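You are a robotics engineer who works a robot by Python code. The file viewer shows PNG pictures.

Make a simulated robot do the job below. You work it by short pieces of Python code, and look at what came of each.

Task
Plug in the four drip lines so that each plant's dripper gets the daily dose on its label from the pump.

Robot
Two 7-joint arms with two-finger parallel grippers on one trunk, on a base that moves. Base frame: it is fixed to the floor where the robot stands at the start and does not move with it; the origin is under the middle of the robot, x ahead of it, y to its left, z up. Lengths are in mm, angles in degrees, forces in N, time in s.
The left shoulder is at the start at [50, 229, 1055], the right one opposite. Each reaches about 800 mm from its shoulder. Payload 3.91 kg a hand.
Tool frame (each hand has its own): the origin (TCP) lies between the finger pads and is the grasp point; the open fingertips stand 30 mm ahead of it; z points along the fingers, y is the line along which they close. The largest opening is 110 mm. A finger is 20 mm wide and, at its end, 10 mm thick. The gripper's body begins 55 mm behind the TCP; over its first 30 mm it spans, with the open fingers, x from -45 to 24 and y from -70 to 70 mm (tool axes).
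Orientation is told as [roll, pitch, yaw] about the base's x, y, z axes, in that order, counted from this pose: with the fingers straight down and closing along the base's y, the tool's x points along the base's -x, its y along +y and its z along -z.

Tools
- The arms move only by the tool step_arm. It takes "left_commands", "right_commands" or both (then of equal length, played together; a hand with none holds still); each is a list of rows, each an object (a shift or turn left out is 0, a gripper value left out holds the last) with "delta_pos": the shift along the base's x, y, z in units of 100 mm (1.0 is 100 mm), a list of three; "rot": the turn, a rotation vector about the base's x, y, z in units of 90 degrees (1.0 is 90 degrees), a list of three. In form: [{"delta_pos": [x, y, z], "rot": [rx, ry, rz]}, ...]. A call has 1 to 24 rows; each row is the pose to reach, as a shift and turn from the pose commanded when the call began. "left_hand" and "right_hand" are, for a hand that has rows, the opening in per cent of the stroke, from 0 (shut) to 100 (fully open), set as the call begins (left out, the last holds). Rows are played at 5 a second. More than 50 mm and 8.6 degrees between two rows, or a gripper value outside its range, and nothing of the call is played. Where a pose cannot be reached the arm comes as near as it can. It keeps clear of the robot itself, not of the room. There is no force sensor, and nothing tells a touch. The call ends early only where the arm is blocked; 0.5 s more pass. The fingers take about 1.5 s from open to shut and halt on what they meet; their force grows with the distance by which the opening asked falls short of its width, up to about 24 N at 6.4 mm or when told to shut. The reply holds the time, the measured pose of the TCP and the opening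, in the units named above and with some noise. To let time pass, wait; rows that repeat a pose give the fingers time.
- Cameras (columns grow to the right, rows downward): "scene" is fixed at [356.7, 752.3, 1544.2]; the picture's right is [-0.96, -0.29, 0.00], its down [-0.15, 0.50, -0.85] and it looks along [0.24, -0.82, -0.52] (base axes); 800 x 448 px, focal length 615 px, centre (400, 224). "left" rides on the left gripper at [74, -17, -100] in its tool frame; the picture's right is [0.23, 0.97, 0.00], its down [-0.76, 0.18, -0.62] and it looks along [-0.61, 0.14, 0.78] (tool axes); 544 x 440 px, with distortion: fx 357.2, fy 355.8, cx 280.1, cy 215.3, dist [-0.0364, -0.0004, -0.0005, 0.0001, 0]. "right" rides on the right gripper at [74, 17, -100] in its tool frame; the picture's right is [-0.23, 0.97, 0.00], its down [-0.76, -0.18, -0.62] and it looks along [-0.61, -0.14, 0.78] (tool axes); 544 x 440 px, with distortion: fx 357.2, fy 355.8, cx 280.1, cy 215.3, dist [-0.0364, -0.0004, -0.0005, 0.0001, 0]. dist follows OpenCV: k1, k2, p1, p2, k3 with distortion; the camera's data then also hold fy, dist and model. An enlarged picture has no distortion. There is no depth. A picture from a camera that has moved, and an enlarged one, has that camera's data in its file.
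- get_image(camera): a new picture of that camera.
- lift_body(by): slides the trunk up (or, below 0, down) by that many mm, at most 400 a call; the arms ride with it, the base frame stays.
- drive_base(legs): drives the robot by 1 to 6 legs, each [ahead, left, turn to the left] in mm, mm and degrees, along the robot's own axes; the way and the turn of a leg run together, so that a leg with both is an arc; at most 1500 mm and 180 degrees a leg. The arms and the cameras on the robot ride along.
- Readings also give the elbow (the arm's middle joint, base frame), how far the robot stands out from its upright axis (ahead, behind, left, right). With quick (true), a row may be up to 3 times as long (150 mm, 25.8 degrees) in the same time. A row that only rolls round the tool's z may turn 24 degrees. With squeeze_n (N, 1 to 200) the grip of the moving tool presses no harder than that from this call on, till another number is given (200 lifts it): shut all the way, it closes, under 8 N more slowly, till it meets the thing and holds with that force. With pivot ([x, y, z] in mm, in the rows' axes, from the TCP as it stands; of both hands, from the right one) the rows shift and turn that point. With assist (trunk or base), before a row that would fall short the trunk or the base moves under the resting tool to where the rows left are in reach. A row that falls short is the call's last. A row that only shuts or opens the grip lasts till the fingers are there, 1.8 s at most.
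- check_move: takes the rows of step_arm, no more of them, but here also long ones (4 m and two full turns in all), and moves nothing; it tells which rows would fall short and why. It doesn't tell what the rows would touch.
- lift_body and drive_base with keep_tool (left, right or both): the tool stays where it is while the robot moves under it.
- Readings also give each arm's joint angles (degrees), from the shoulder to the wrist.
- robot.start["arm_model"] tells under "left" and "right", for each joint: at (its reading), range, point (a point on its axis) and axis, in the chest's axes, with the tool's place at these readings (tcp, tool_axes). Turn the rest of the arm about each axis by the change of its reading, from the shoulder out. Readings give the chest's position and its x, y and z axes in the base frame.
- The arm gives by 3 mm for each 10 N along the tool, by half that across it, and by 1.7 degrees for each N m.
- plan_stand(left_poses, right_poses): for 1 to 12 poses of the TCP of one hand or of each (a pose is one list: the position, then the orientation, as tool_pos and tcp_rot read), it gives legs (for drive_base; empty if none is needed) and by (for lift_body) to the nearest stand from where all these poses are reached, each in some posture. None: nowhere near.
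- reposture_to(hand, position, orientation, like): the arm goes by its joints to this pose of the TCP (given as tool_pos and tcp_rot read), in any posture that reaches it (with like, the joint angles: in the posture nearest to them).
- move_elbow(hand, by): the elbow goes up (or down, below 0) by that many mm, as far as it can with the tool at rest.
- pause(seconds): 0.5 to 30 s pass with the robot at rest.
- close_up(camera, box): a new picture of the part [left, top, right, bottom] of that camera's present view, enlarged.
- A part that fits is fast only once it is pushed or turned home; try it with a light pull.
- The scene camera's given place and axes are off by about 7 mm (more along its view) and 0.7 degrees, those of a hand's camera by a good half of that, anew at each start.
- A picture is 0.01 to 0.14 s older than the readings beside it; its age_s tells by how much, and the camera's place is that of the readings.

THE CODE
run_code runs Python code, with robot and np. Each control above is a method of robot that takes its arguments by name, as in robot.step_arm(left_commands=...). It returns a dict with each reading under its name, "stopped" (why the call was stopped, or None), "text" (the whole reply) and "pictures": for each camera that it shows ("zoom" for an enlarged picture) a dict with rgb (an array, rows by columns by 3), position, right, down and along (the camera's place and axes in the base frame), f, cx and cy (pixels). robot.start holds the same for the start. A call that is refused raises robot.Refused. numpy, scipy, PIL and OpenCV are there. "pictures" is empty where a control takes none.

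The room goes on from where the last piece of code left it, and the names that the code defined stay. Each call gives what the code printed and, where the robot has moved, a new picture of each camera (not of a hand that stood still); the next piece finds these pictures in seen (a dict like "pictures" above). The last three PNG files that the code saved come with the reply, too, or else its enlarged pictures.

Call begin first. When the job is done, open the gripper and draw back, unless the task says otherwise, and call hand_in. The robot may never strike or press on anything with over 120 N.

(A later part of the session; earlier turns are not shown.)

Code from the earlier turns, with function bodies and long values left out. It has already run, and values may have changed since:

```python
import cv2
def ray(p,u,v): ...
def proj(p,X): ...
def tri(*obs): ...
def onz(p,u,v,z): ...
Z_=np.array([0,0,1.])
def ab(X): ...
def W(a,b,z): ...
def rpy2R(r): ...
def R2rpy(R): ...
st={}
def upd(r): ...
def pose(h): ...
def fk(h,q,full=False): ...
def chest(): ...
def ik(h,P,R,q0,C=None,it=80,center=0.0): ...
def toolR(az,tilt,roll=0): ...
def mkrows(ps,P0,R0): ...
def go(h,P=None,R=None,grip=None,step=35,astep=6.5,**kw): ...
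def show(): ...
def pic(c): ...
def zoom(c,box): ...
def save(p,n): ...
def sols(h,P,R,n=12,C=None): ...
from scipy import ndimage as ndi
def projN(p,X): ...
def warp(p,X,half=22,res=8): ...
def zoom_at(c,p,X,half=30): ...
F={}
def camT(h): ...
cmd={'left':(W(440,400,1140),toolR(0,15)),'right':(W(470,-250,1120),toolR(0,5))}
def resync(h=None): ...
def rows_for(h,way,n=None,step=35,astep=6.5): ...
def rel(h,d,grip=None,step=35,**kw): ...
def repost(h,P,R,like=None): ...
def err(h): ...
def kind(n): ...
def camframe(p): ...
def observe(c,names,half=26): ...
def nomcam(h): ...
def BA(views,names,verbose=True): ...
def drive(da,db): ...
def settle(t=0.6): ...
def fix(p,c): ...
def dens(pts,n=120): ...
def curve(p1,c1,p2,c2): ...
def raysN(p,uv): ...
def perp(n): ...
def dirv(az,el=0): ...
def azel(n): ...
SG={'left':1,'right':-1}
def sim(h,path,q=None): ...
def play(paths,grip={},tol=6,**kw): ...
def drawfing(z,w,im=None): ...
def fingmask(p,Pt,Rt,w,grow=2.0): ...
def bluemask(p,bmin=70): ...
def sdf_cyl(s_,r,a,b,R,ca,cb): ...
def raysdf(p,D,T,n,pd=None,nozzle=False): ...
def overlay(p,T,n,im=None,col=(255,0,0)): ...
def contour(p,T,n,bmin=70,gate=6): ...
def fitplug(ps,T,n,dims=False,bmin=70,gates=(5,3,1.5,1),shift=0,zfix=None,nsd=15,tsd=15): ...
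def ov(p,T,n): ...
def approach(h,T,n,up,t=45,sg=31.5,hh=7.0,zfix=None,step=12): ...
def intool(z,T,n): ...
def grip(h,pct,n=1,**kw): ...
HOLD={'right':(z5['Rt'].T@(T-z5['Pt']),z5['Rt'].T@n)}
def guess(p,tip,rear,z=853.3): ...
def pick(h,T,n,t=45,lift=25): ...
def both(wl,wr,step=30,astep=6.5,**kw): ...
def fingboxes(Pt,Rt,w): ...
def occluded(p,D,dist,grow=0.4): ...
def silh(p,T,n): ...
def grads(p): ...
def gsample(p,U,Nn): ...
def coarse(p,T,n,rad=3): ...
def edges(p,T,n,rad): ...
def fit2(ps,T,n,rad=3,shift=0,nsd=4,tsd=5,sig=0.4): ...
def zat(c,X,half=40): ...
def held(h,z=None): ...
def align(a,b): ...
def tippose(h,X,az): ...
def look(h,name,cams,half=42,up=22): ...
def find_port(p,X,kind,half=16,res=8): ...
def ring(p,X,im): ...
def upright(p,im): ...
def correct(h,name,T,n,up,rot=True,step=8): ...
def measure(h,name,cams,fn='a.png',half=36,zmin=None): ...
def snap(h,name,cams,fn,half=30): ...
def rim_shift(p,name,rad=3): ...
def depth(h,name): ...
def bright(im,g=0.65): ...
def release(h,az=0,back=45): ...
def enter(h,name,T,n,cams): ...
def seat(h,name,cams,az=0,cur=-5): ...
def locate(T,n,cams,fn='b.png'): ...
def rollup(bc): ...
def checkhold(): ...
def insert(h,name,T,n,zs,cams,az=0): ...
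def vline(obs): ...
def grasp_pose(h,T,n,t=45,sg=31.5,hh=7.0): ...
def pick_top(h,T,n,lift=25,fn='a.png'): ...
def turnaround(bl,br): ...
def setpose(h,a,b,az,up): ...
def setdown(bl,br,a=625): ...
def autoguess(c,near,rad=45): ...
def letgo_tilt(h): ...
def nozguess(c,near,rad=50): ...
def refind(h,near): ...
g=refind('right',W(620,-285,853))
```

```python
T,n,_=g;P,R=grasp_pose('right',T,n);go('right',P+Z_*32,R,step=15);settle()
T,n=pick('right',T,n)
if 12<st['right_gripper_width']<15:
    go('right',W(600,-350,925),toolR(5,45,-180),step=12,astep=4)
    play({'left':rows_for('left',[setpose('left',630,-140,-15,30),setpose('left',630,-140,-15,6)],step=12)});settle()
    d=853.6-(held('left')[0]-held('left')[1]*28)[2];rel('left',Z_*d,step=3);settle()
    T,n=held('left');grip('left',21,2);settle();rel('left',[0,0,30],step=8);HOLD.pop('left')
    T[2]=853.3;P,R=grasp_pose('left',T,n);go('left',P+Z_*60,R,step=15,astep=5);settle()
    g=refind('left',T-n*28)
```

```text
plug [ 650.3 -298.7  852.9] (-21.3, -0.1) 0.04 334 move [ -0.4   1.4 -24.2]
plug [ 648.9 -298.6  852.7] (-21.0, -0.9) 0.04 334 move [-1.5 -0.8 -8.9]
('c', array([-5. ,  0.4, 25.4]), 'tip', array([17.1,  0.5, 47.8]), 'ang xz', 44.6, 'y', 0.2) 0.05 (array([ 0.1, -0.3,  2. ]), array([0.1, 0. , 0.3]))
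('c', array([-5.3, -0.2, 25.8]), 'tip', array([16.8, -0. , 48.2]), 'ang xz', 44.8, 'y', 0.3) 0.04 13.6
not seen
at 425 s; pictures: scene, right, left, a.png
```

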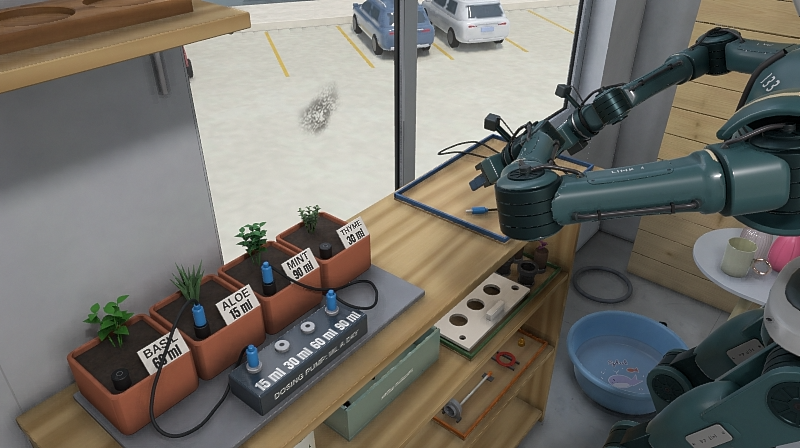

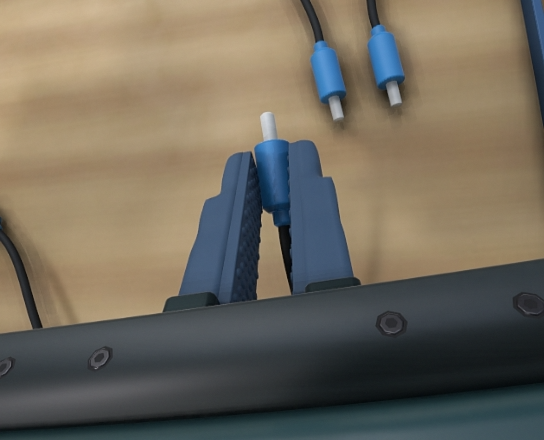

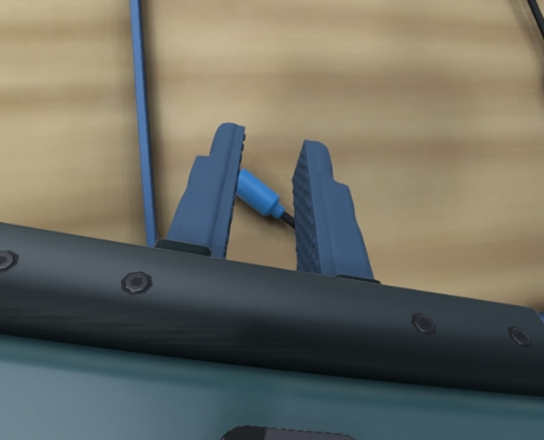

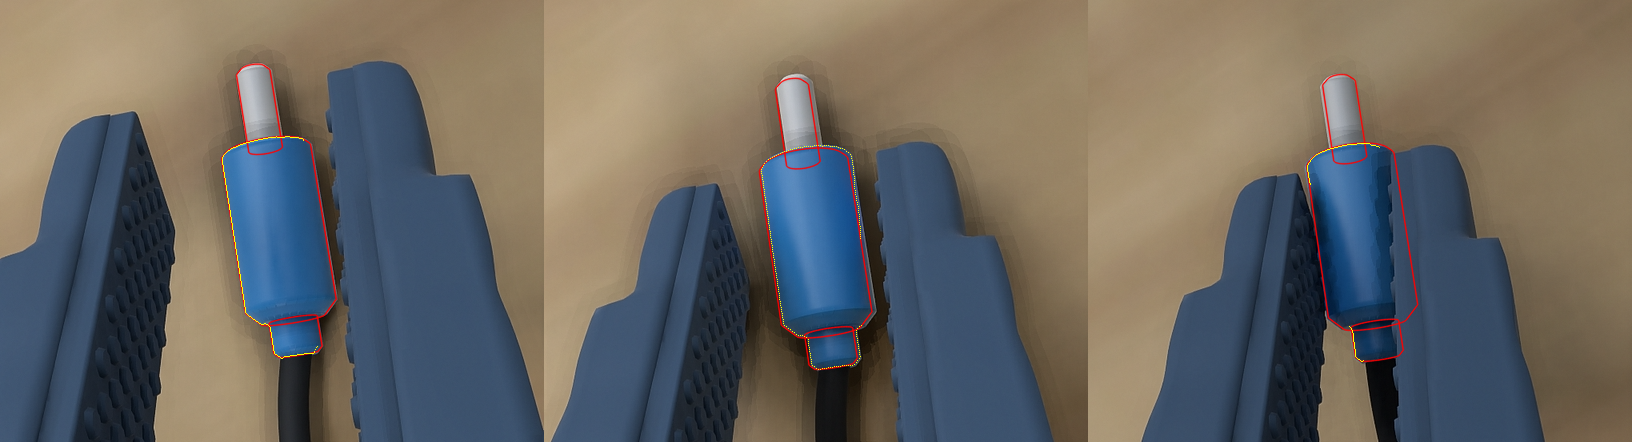

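```python
go('right',W(575,-375,945),toolR(30,45,-180),step=12,astep=4)
go('left',W(600,-150,950),toolR(30,45,180),step=15,astep=5);settle()
g=refind('left',W(625,-135,853));show()
```

```text
guess [ 642.7 -120.9  853.3] (47.9, 0.0)
[ 643.  -122.   853.3] (45.3, 0.0) 0.06
left ab [ 598.3 -150.5  950.7] rpy [0.2, 44.9, -172.9] w 22.6 q [73.8, 17.6, -87.6, 94.7, 31.0, -101.2, -76.5] elbow [ 395.7   72.8 1097.2]
right ab [ 577.2 -375.7  945.3] rpy [-0.4, 44.9, -173.3] w 13.6 q [85.8, 51.5, -104.4, 113.1, 44.8, -40.5, -126.8] elbow [ 312.  -688.3 1161.9]
chest [  55.8 -228.5 1181.1] base [-37.4, -230.3, -23.6] t 430.1
at 430 s; pictures: scene, right, left, b.png
```

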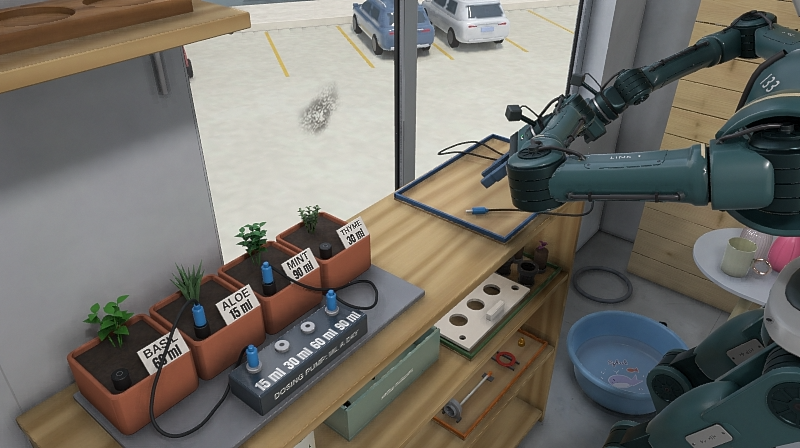

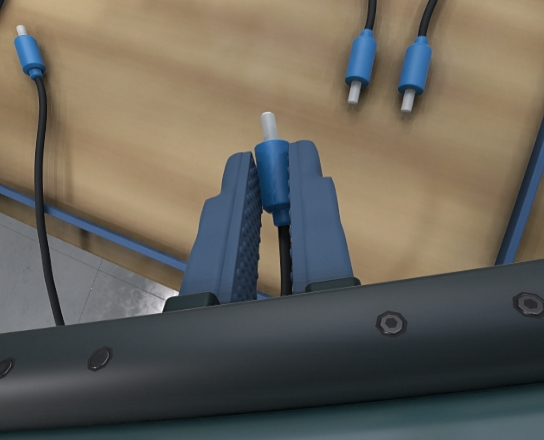

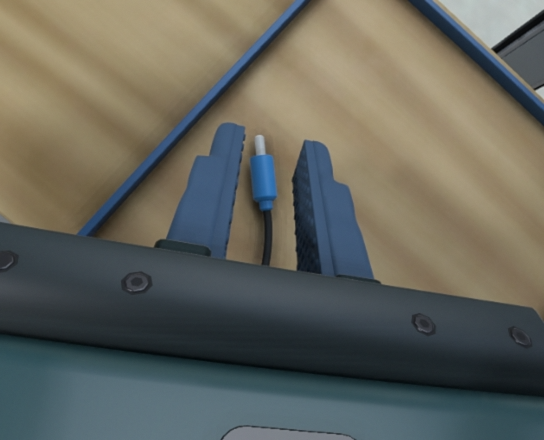

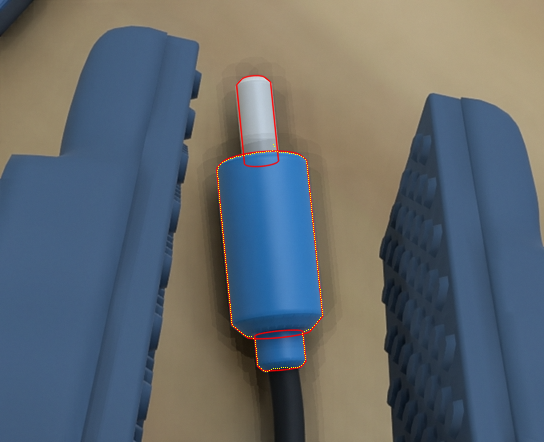

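```python
T,n,_=g;P,R=grasp_pose('left',T,n)
path=rows_for('left',[(P+Z_*32,R),(P,R)]);print(sim('left',path));print(robot.check_move(left_commands=mkrows(path,*cmd['left']))['text'])
```

```text
('err', np.float64(0.0), 'worst', (13, array([  73.,    9.,  -93.,   78.,   34., -102.,  -65.])), 'end', array([ 71.,   8., -95.,  75.,  33., -99., -63.]))
every row is in reach
at 430 s; pictures: scene
```

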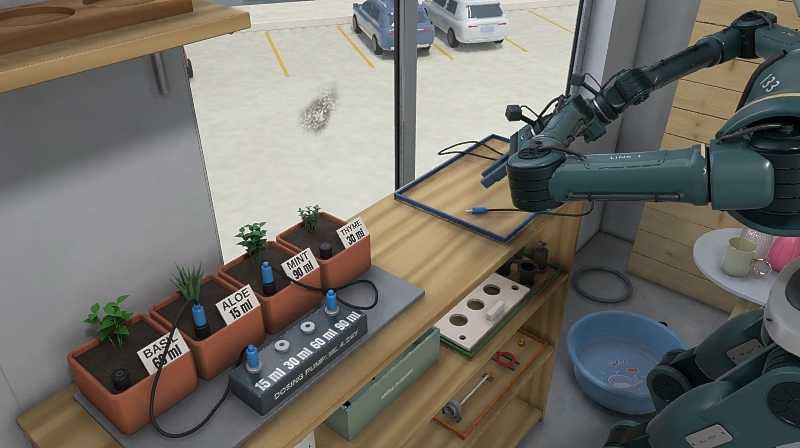

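```python
go('left',P+Z_*32,R,step=15,astep=5);settle()
T,n=pick('left',T,n)
if 'left' in HOLD and 12<st['left_gripper_width']<15:
    both([(W(610,-140,990),toolR(15,45,180)),(W(610,-125,1080),toolR(0,45,180))],[(W(600,-360,1000),toolR(15,45,-180)),(W(610,-345,1080),toolR(0,45,-180))],step=20,astep=5)
    drive(-55,0)
    both([(W(560,-125,1085),toolR(0,45,90)),(W(550,-125,1090),toolR(0,45,0))],[(W(560,-345,1085),toolR(0,45,-90)),(W(550,-345,1090),toolR(0,45,0))]);settle(1)
    checkhold();show()
```

```text
plug [ 643.  -122.1  854.5] (45.6, 2.4) 0.06 273 move [  2.2  -0.3 -24.9]
plug [ 642.6 -122.3  853.4] (45.6, 2.2) 0.06 228 move [-0.7  0.2 -8.4]
('c', array([-4.5, -0.5, 25.4]), 'tip', array([18.5,  0.3, 46.8]), 'ang xz', 47.0, 'y', 1.4) 0.05 (array([-1.3,  0.8,  1.1]), array([-0.1, -0.1,  0.1]))
('c', array([-5.1,  0. , 26.8]), 'tip', array([17.4,  0.2, 48.9]), 'ang xz', 45.5, 'y', 0.2) 0.07 13.5
left ('c', array([-4.8, -0.1, 25.9]), 'tip', array([18.1,  0.4, 47.5]), 'ang xz', 46.7, 'y', 0.9) [(102, 0.08)] 13.6
right ('c', array([-5.5, -0.4, 25.8]), 'tip', array([17. , -0.6, 47.9]), 'ang xz', 45.5, 'y', -0.4) [(94, 0.07)] 13.7
left ab [ 550.4 -125.8 1088. ] rpy [0.1, -44.9, -23.2] w 13.6 q [54.8, 15.4, -37.7, 108.9, 18.7, -106.8, 42.4] elbow [ 308.5   65.6 1021. ]
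right ab [ 550.3 -344.2 1089.8] rpy [0.0, -45.2, -23.1] w 13.7 q [67.6, 27.5, -54.6, 109.1, 34.6, -98.3, 57.3] elbow [ 313.5 -585.3 1083.7]
chest [   1.1 -229.1 1181.4] base [-87.5, -207.6, -23.3] t 451.3
at 451 s; pictures: scene, right, left, a.png, b.png
```

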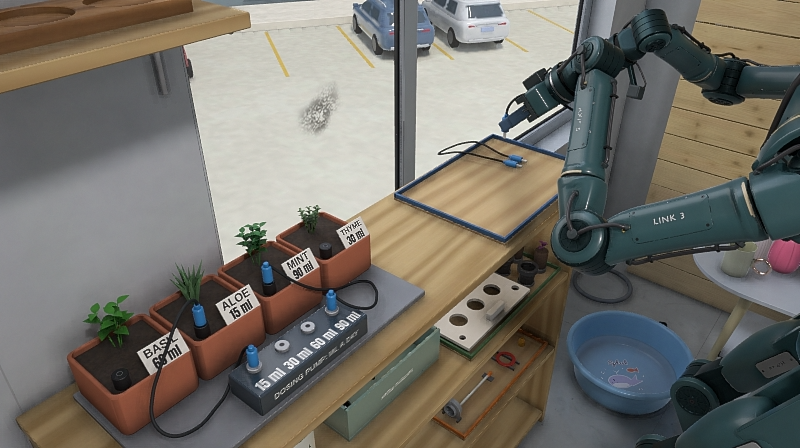

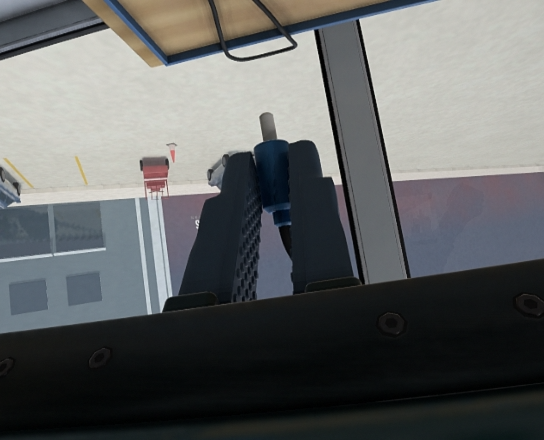

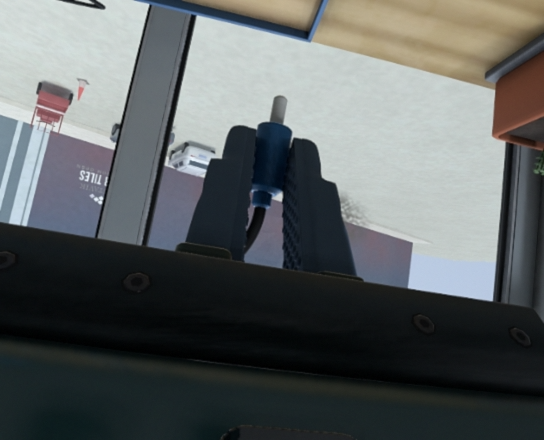

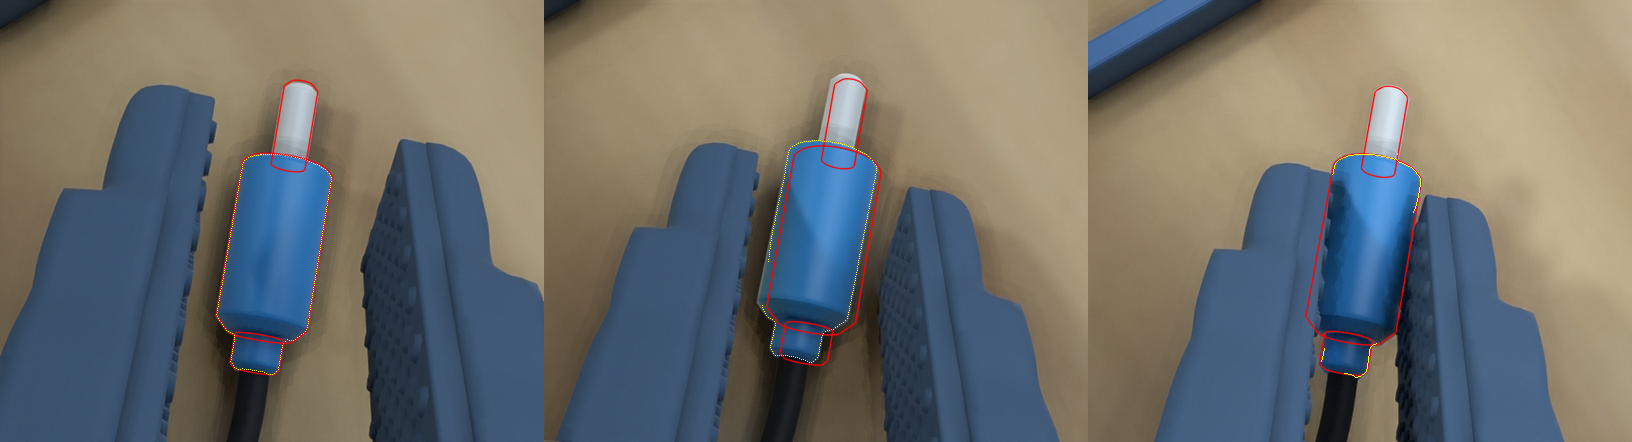

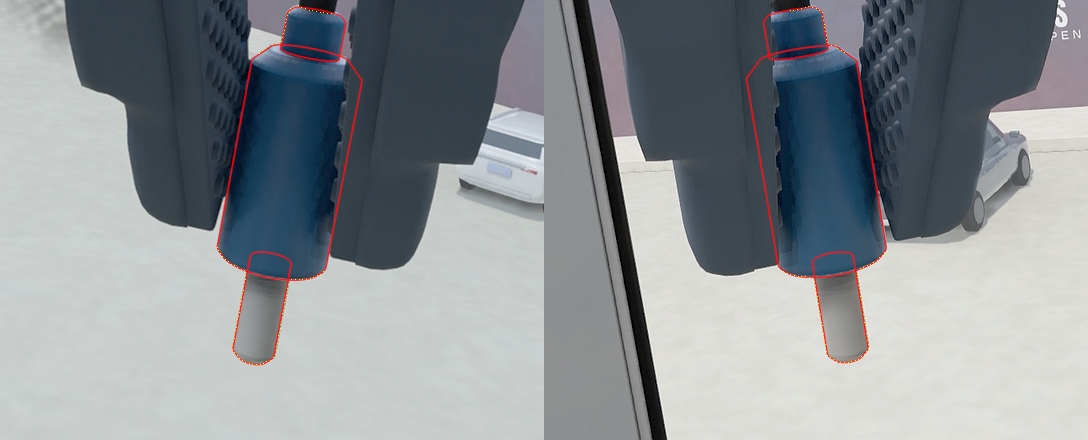

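```python
upd(robot.move_elbow(hand='left',by=150));upd(robot.move_elbow(hand='right',by=90))
save(zoom('scene',[460,10,700,200]),'a.png')
drive(0,720);show()
```

```text
left ab [ 553.8  602.9 1089.4] rpy [0.0, -44.9, -23.0] w 13.5 q [86.7, 34.1, -78.3, 108.8, 47.5, -86.9, 72.1] elbow [ 323.4  883.3 1170.6]
right ab [ 552.8  384.1 1090.4] rpy [0.2, -45.1, -23.2] w 13.7 q [85.2, 34.6, -76.3, 109.1, 46.8, -87.0, 70.4] elbow [ 315.   104.  1159.7]
chest [   3.4  497.6 1182. ] base [194.9, 453.4, -23.5] t 461.0
at 461 s; pictures: scene, right, left, a.png
```

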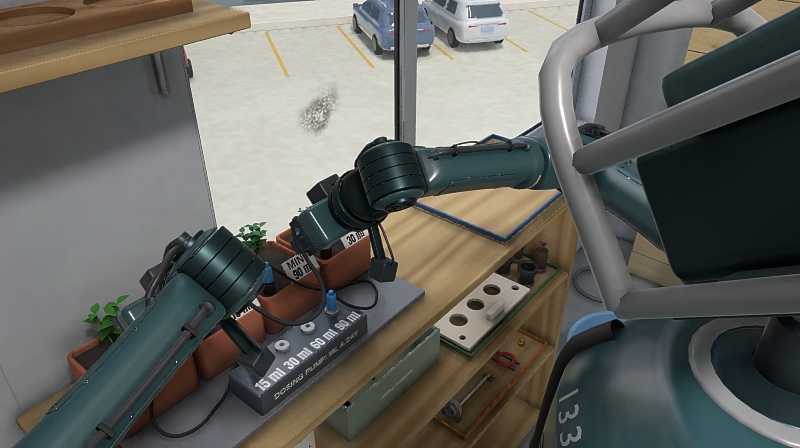

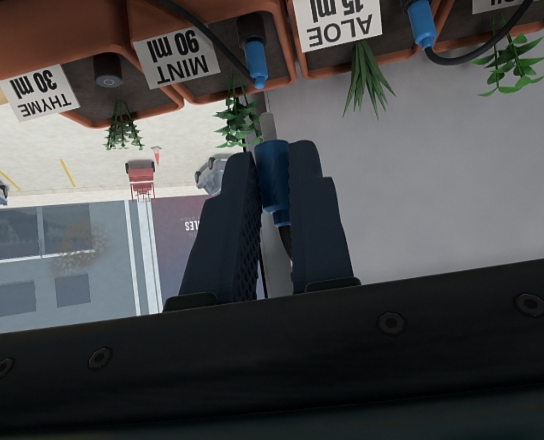

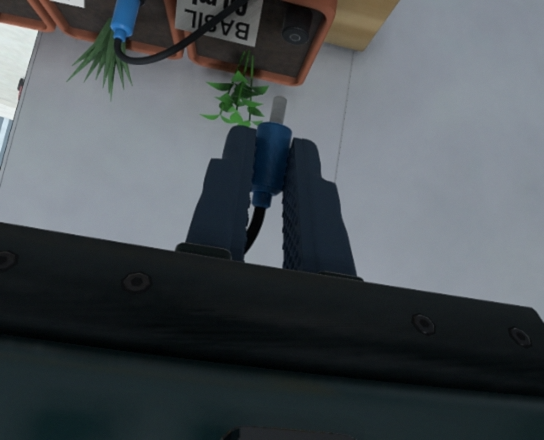

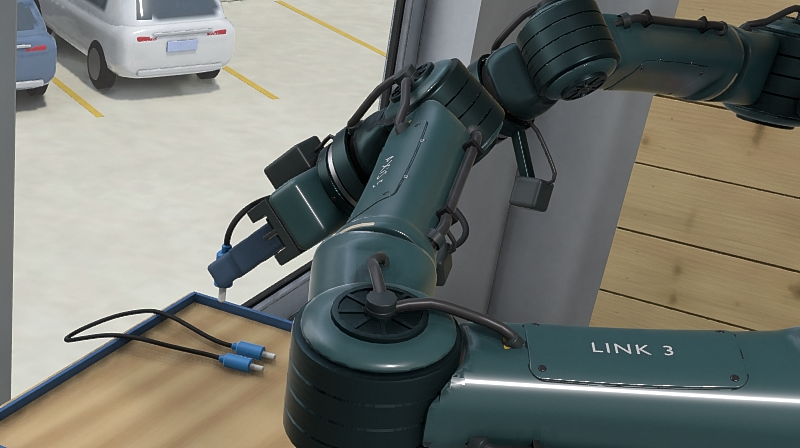

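```python
save(bright(zoom('scene',[190,150,420,350])['rgb']),'a.png')
```

```text
at 461 s; pictures: a.png
```

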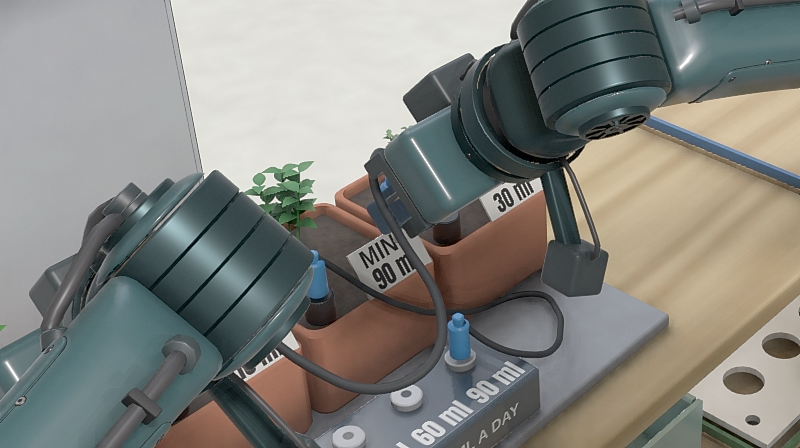

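```python
both([tippose('left',F['basil']+W(-70,0,90),0),tippose('left',F['basil']+Z_*35,0)],[tippose('right',W(570,390,1050),25),tippose('right',W(570,395,1050),38)],step=20,astep=5);settle(1)
T,n,zs=measure('left','basil',['left','right'],'a.png');show()
```

```text
left port q 0.79 shift [ 0.2 -0.5  0.2]
   right port q 0.65 shift [-0.5  0.6  0.3]
tip-port [-1.9 -0.2 36.1] lean a,b deg [ 0.9 -0.3] [(99, 0.06), (84, 0.05)] ('c', array([-4.4, -0.2, 25.1]), 'tip', array([18.3,  0.1, 47. ]), 'ang xz', 46.0, 'y', 0.5)
left ab [ 659.9  617.4 1021.8] rpy [-1.2, -46.9, -21.9] w 13.5 q [79.8, 28.2, -81.0, 84.0, 40.5, -67.2, 62.9] elbow [ 333.1  851.8 1137.7]
right ab [ 551.   381.3 1095.3] rpy [0.5, -45.6, 14.5] w 13.7 q [81.0, 45.9, -70.6, 106.5, 70.8, -61.3, 23.5] elbow [ 276.    58.7 1155.5]
chest [   2.   498.5 1185.4] base [195.0, 453.5, -23.5] t 464.6
at 465 s; pictures: scene, right, left, a.png
```

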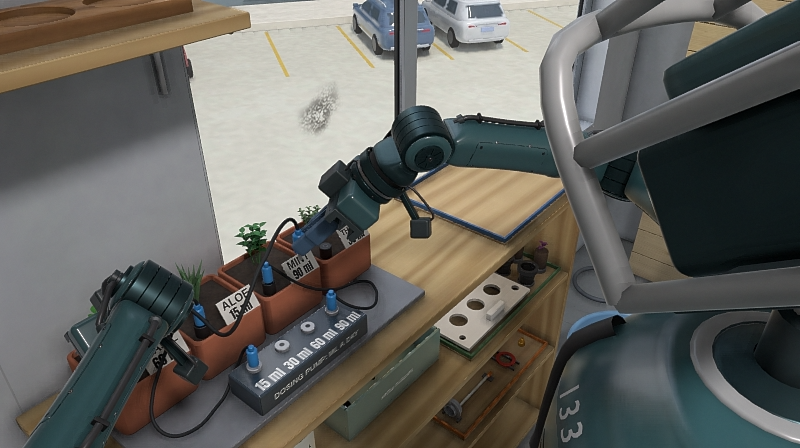

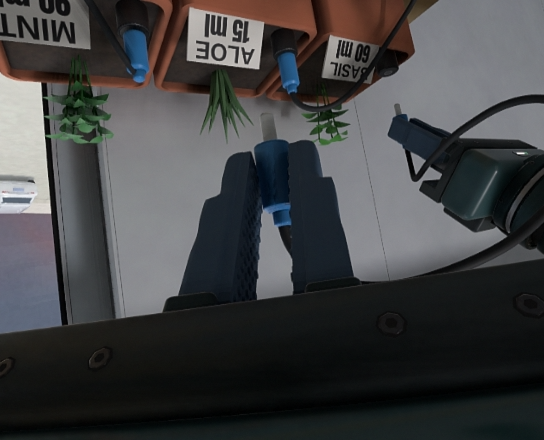

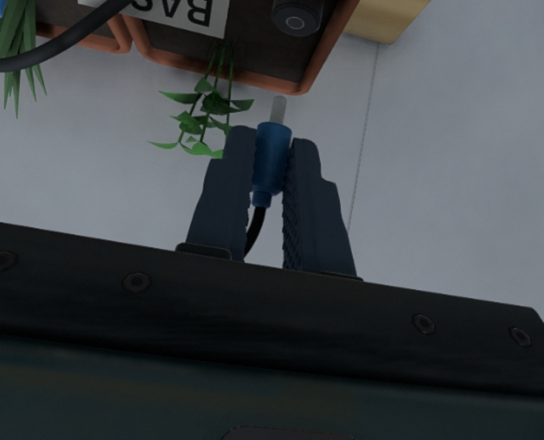

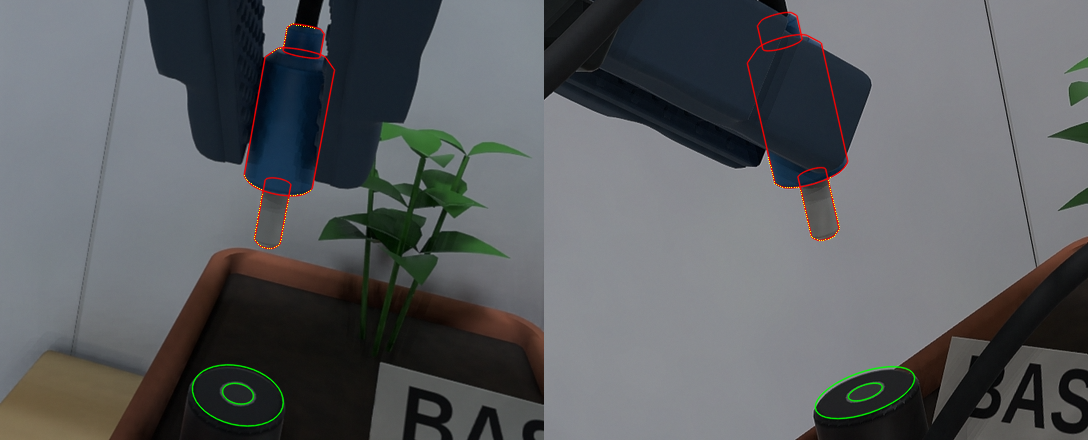

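```python
correct('left','basil',T,n,5)
T,n,zs=measure('left','basil',['left','right'],'a.png')
print(insert('left','basil',T,n,zs,['left','right']))
```

```text
left port q 0.61 shift [ 0.3 -0.9  0.4]
   right port q 0.58 shift [-0.4  0.5  0.3]
tip-port [0.9 0.7 4.3] lean a,b deg [0.4 0.5] [(100, 0.1), (79, 0.09)] ('c', array([-4.1, -0.2, 24.7]), 'tip', array([18.3,  0.3, 46.7]), 'ang xz', 45.5, 'y', 0.8)
(array([-1. ,  0.8,  1. ]), array([ 0.1, -0.4,  0.1])) tip [-0.2  0.3 -4.5] went -9.3 of -9.3
at catch [ 0.5  0.  -8.4]
4 [-2.8  1.2  3.8] tip [-0.3  0.5 -9.3] [-4.2 -0.1 25.2]
5.5 [-1.2  0.9  5.3] tip [  0.5  -0.2 -10.5] [-4.1 -0.1 25. ]
7 [-2.1  2.   3.9] tip [  0.8   1.1 -13. ] [-4.2 -0.1 25.1]
eased [0.  2.  1.3] tip [  0.7   1.1 -13. ]
pull [ 0.8  1.9 -0.8] tip [  0.3   1.1 -13.1]
True
at 478 s; pictures: scene, left, a.png, b.png, c.png
```

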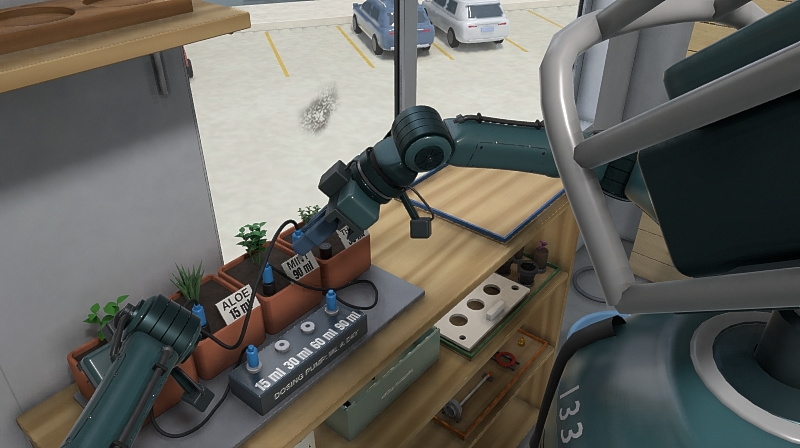

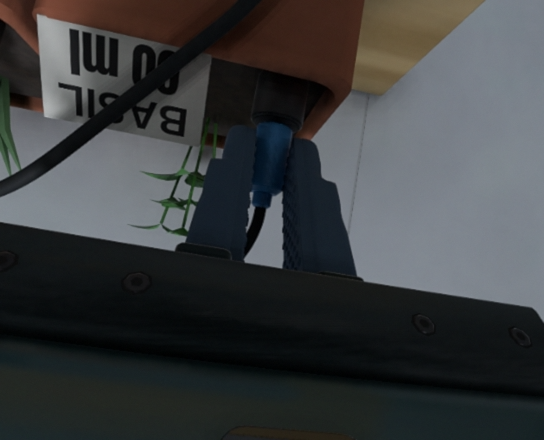

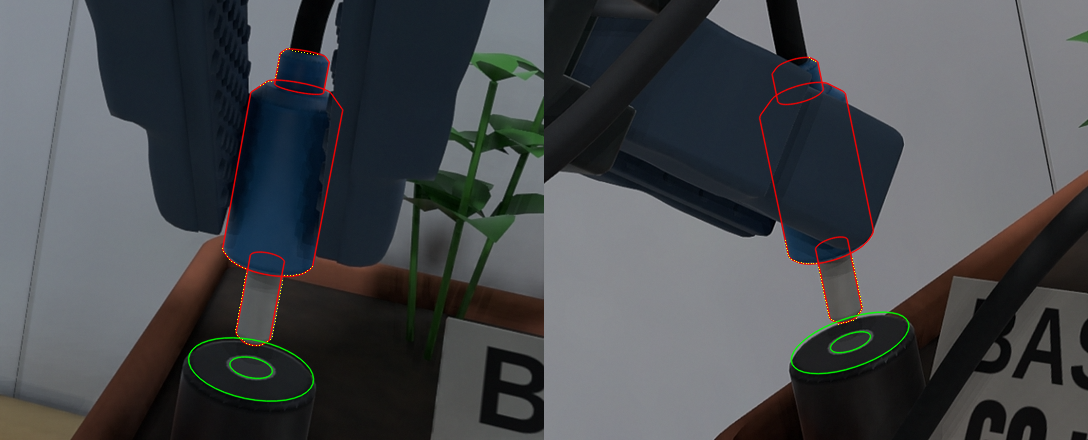

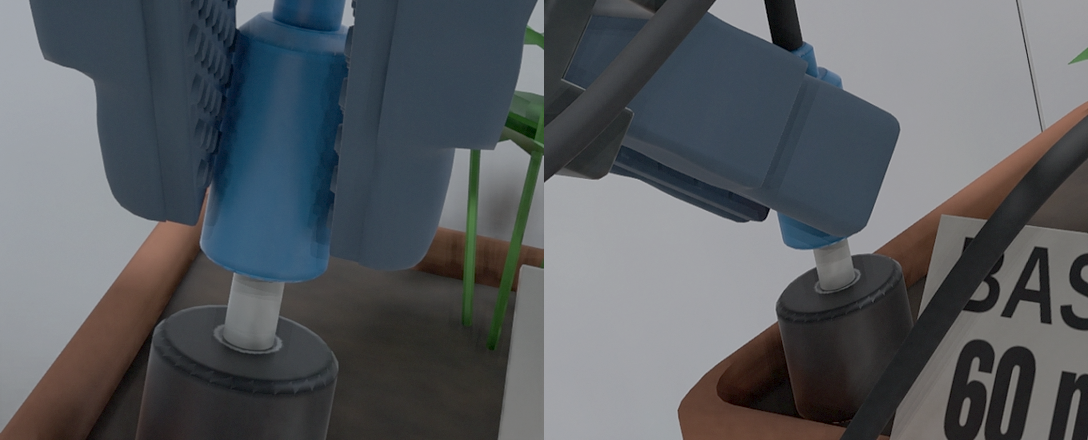

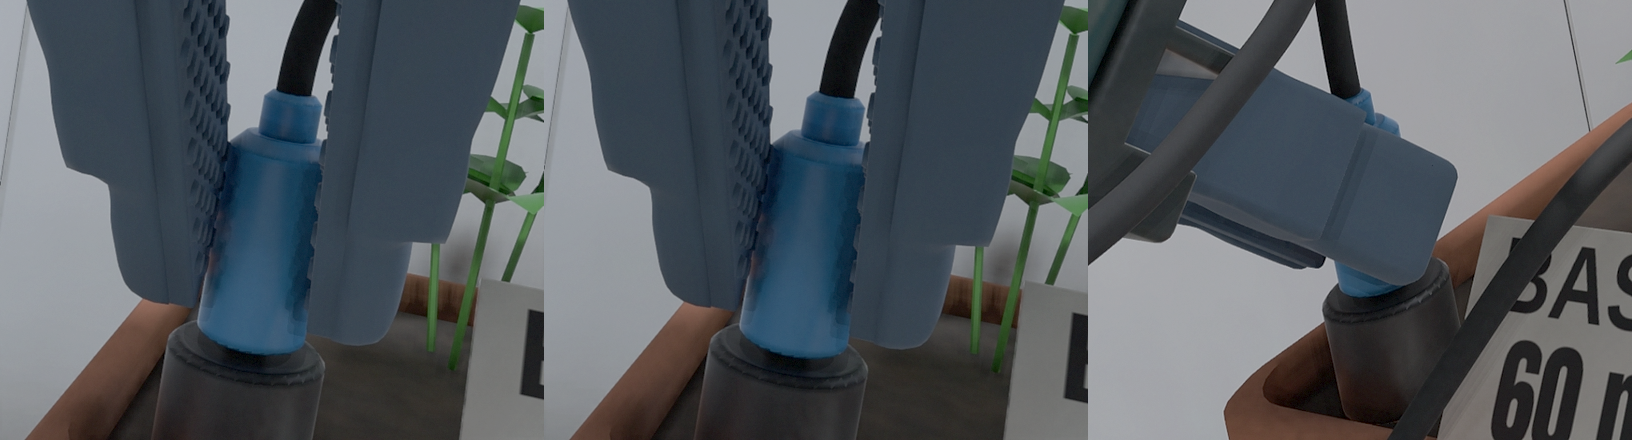

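```python
release('left',back=50)
go('left',W(560,660,1030),toolR(-15,45),step=15)
go('left',W(510,640,1030),toolR(-55,35),grip=100);settle()
save(bright(cv2.rotate(pic('left')['rgb'],cv2.ROTATE_180)),'a.png')
play({'right':rows_for('right',[tippose('right',W(640,370,1020),10),tippose('right',W(635,375,965),0)],step=10,astep=3)});settle(1)
save(bright(cv2.rotate(pic('left')['rgb'],cv2.ROTATE_180)),'b.png')
```

```text
at 490 s; pictures: scene, right, left, a.png, b.png
```

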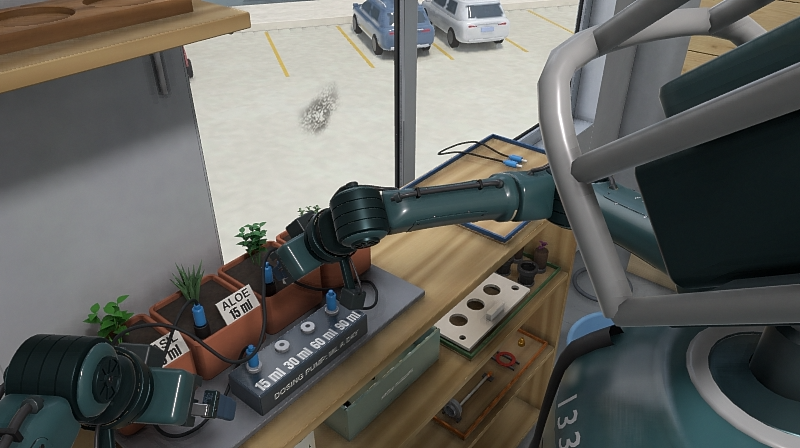

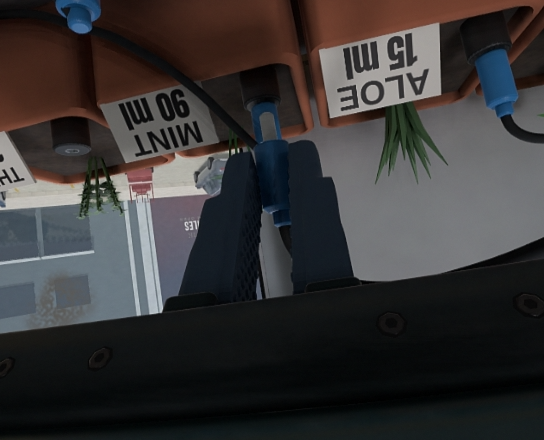

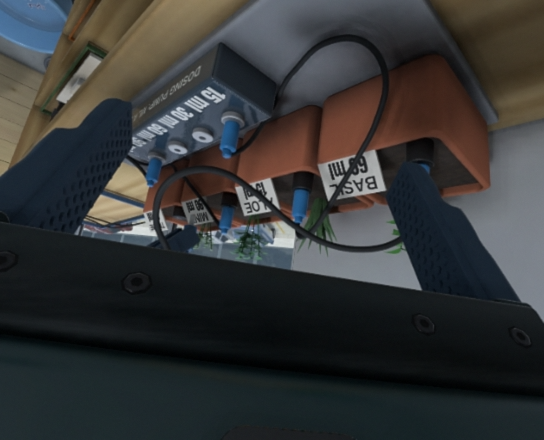

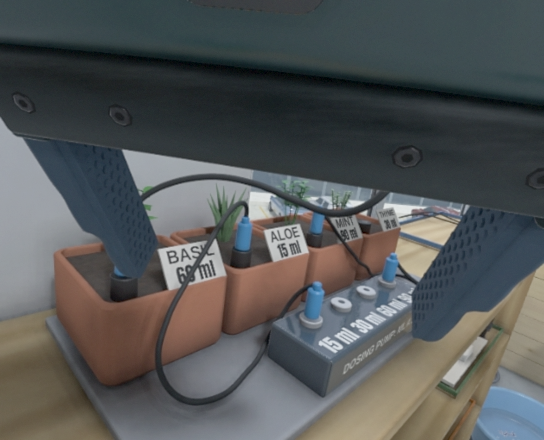

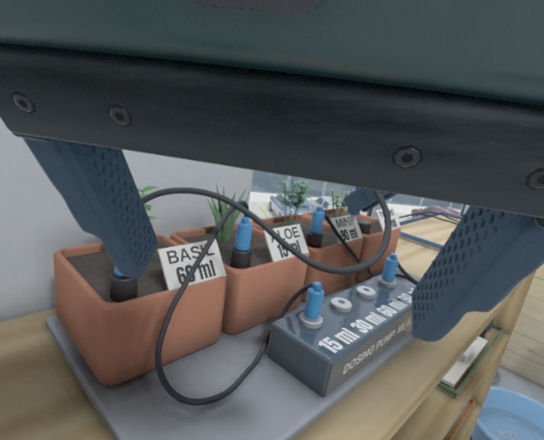

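```python
play({'right':rows_for('right',[tippose('right',F['p60']+W(20,0,40),-8),tippose('right',F['p60']+W(0,0,25),-8)],step=8,astep=3)});settle(1)
save(bright(cv2.rotate(pic('left')['rgb'],cv2.ROTATE_180)),'b.png')
T,n,zs=measure('right','p60',['right','left'],'a.png')
```

```text
right port q 0.98 shift [-0.1 -0.7  0.2]
   left port q 0.34 shift [-0.7 -0.1 -0.5]
tip-port [-1.2 -0.1 26.8] lean a,b deg [-0.7  0.5] [(95, 0.09)] ('c', array([-5.5, -0.4, 25.9]), 'tip', array([17.3, -0.5, 47.7]), 'ang xz', 46.2, 'y', -0.1)
at 493 s; pictures: scene, right, b.png, a.png
```

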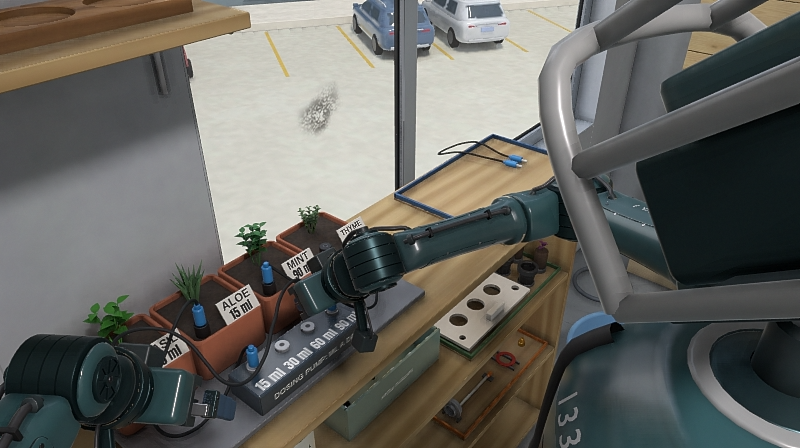

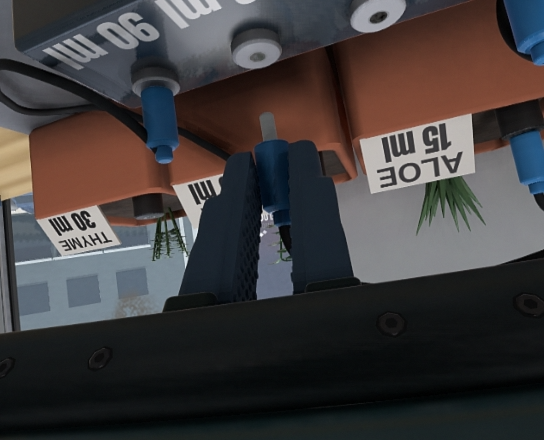

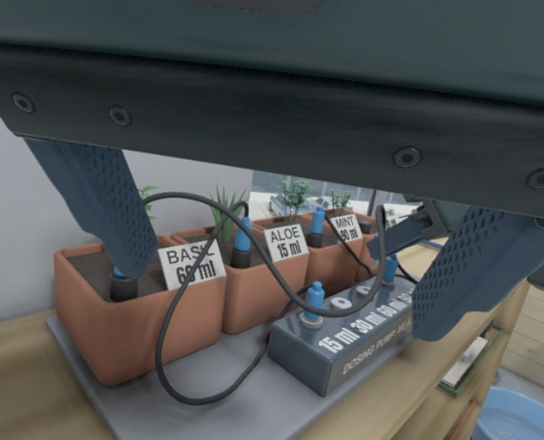

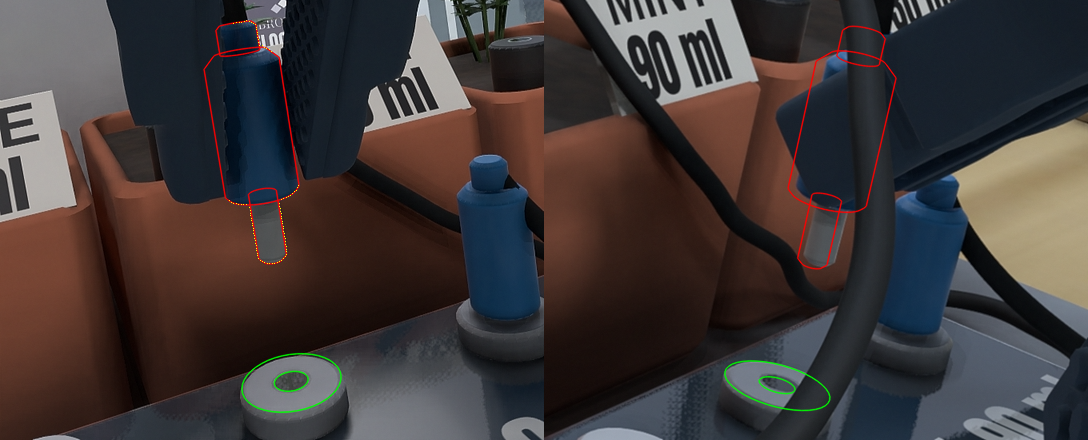

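```python
correct('right','p60',T,n,6,rot=False)
go('left',W(545,630,1040),toolR(-68,35),step=15);settle()
T,n,zs=measure('right','p60',['right','left','scene'],'a.png')
```

```text
right port q 0.94 shift [-0.3 -1.7  0.4]
   left port q 0.91 shift [ 0.9  0.4 -0.2]
   scene port q 0.38 shift [ 3.7  6.6 -1.5]
tip-port [-2.  -0.   6.2] lean a,b deg [0.2 0.5] [(95, 0.12), (83, 0.04)] ('c', array([-4.7, -0.2, 24.4]), 'tip', array([17.7, -0.2, 46.6]), 'ang xz', 45.4, 'y', -0.0)
at 497 s; pictures: scene, right, left, a.png
```

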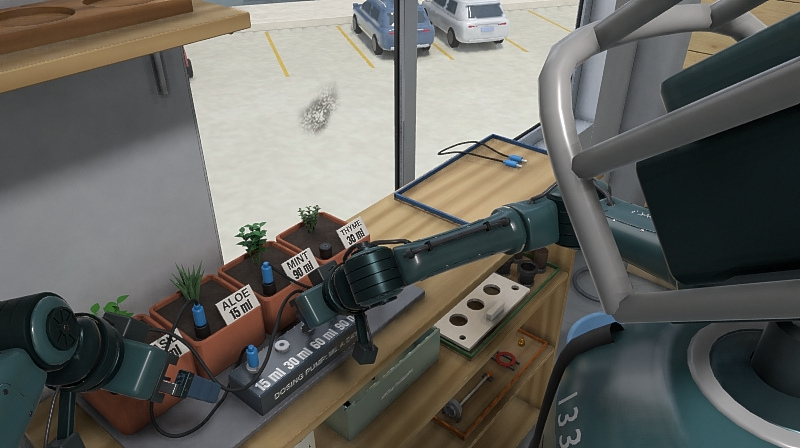

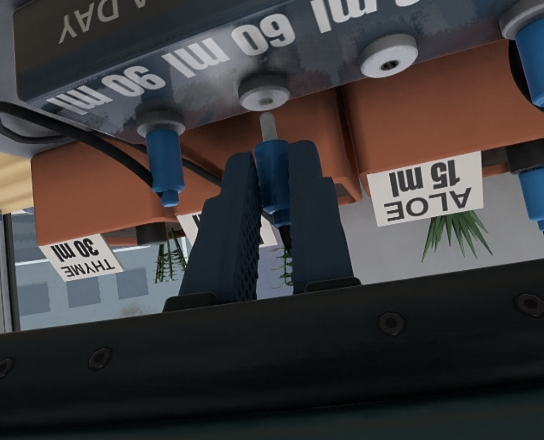

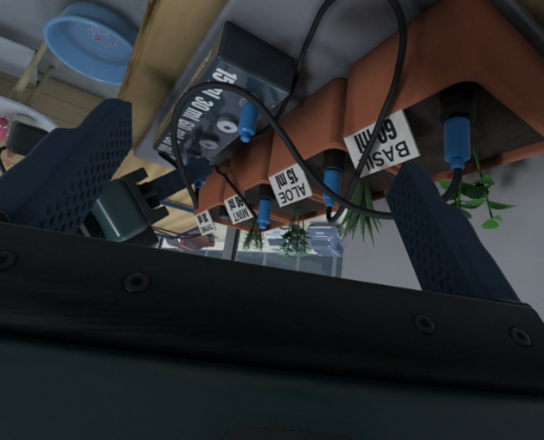

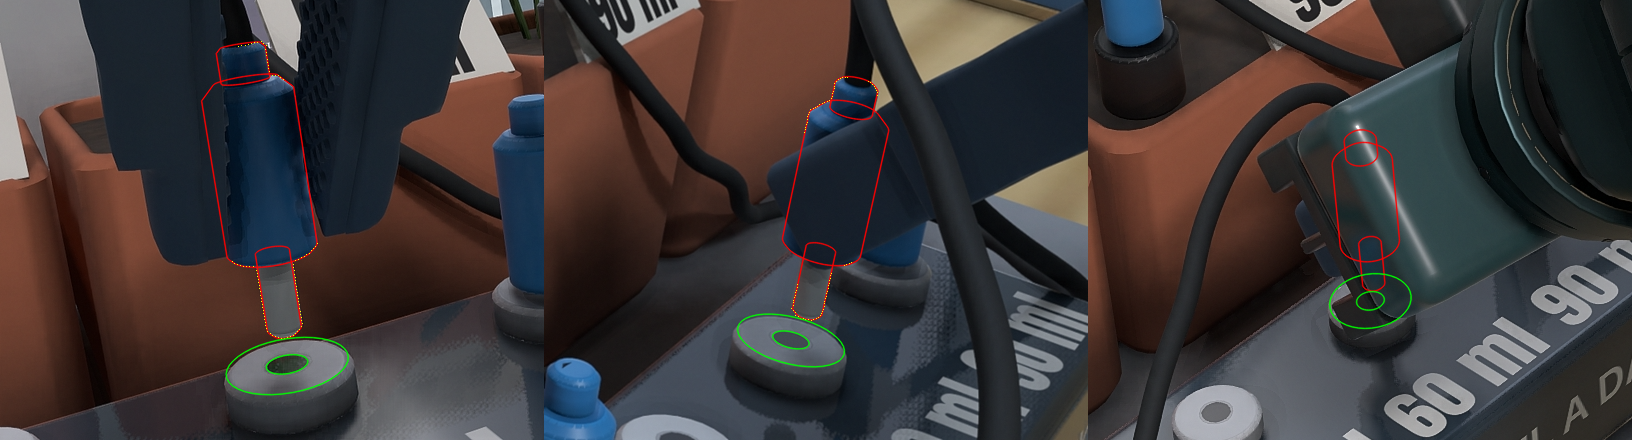

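```python
correct('right','p60',T,n,5,rot=False)
T,n,zs=measure('right','p60',['right','left'],'a.png')
print(insert('right','p60',T,n,zs,['right','left'],az=-8))
```

```text
right port q 0.86 shift [ 0.1 -0.3  0.5]
   left port q 0.84 shift [ 0.7  0.4 -0.3]
tip-port [0.2 0.4 5.1] lean a,b deg [0.3 0.3] [(94, 0.1), (79, 0.04)] ('c', array([-4.9, -0.3, 24.8]), 'tip', array([17.5, -0.4, 47. ]), 'ang xz', 45.3, 'y', -0.2)
(array([-1.5,  0.5,  3.5]), array([ 0.2, -0.1,  0.3])) tip [ 1.1  0.3 -3.4] went -7.5 of -10.1
not in
False
at 501 s; pictures: scene, right, a.png, b.png
```

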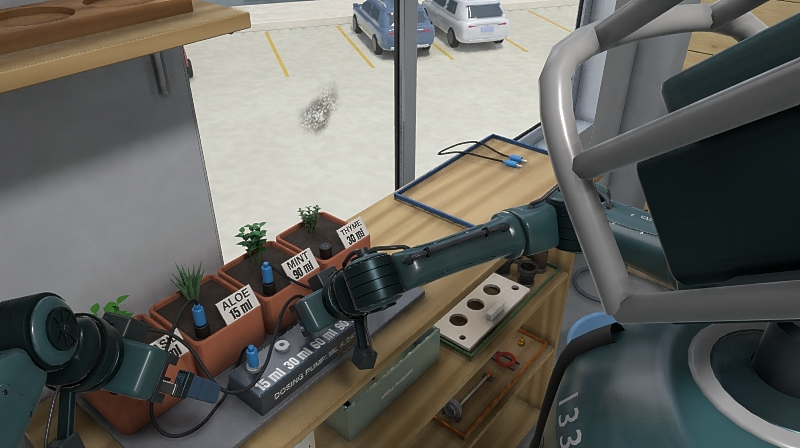

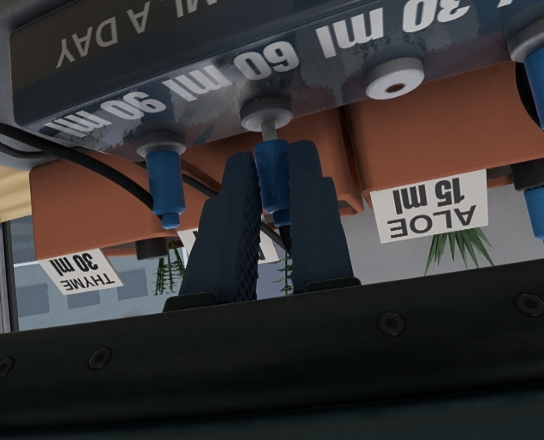

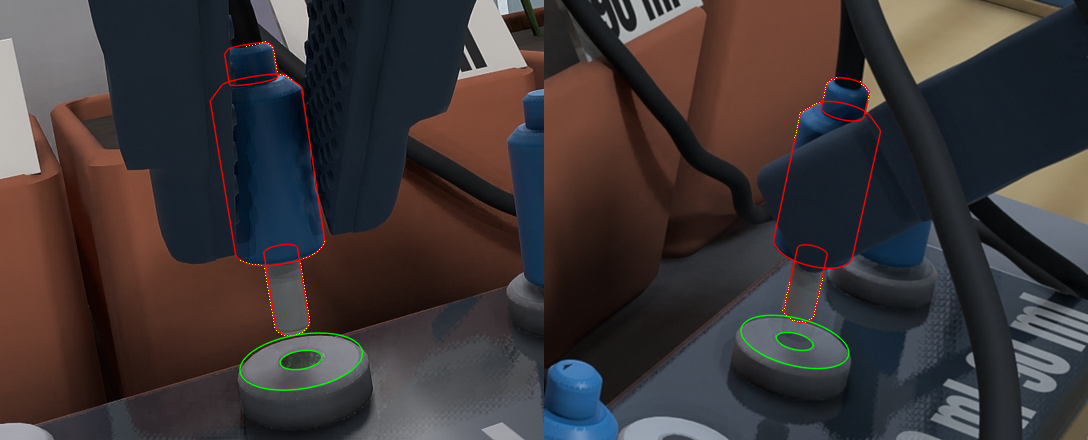

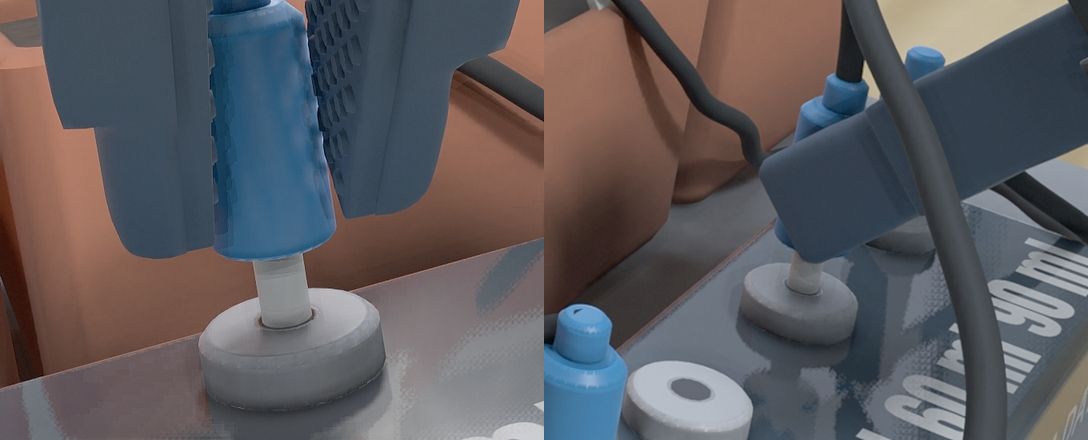

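```python
rel('right',[0,0,-4],step=1.5);settle();z,T2,_=depth('right','p60');print(err('right')[0],ab(T2-F['p60']));save(bright(upright(z,z['rgb'])),'b.png')
if T2[2]-F['p60'][2]<-6.3: print(seat('right','p60',['right','left'],az=-8,cur=-8.3))
```

```text
[-0.6 -0.8  2.3] [ 1.3  0.2 -7.8]
at catch [ 0.6  0.  -8.1]
4 [-1.9  1.   5.1] tip [ 1.3  0.6 -9.8] [-4.9 -0.3 25. ]
5.5 [-2.2  1.1  6.4] tip [  1.6   0.5 -10. ] [-4.9 -0.3 25.1]
7 [-4.   1.   3.7] tip [  0.1   0.5 -14.3] [-5.  -0.3 25.2]
eased [-2.   0.8  1. ] tip [  0.1   0.4 -14.4]
pull [-1.2  0.5 -1.1] tip [  0.9   0.6 -14.3]
True
at 511 s; pictures: scene, right, b.png, c.png
```

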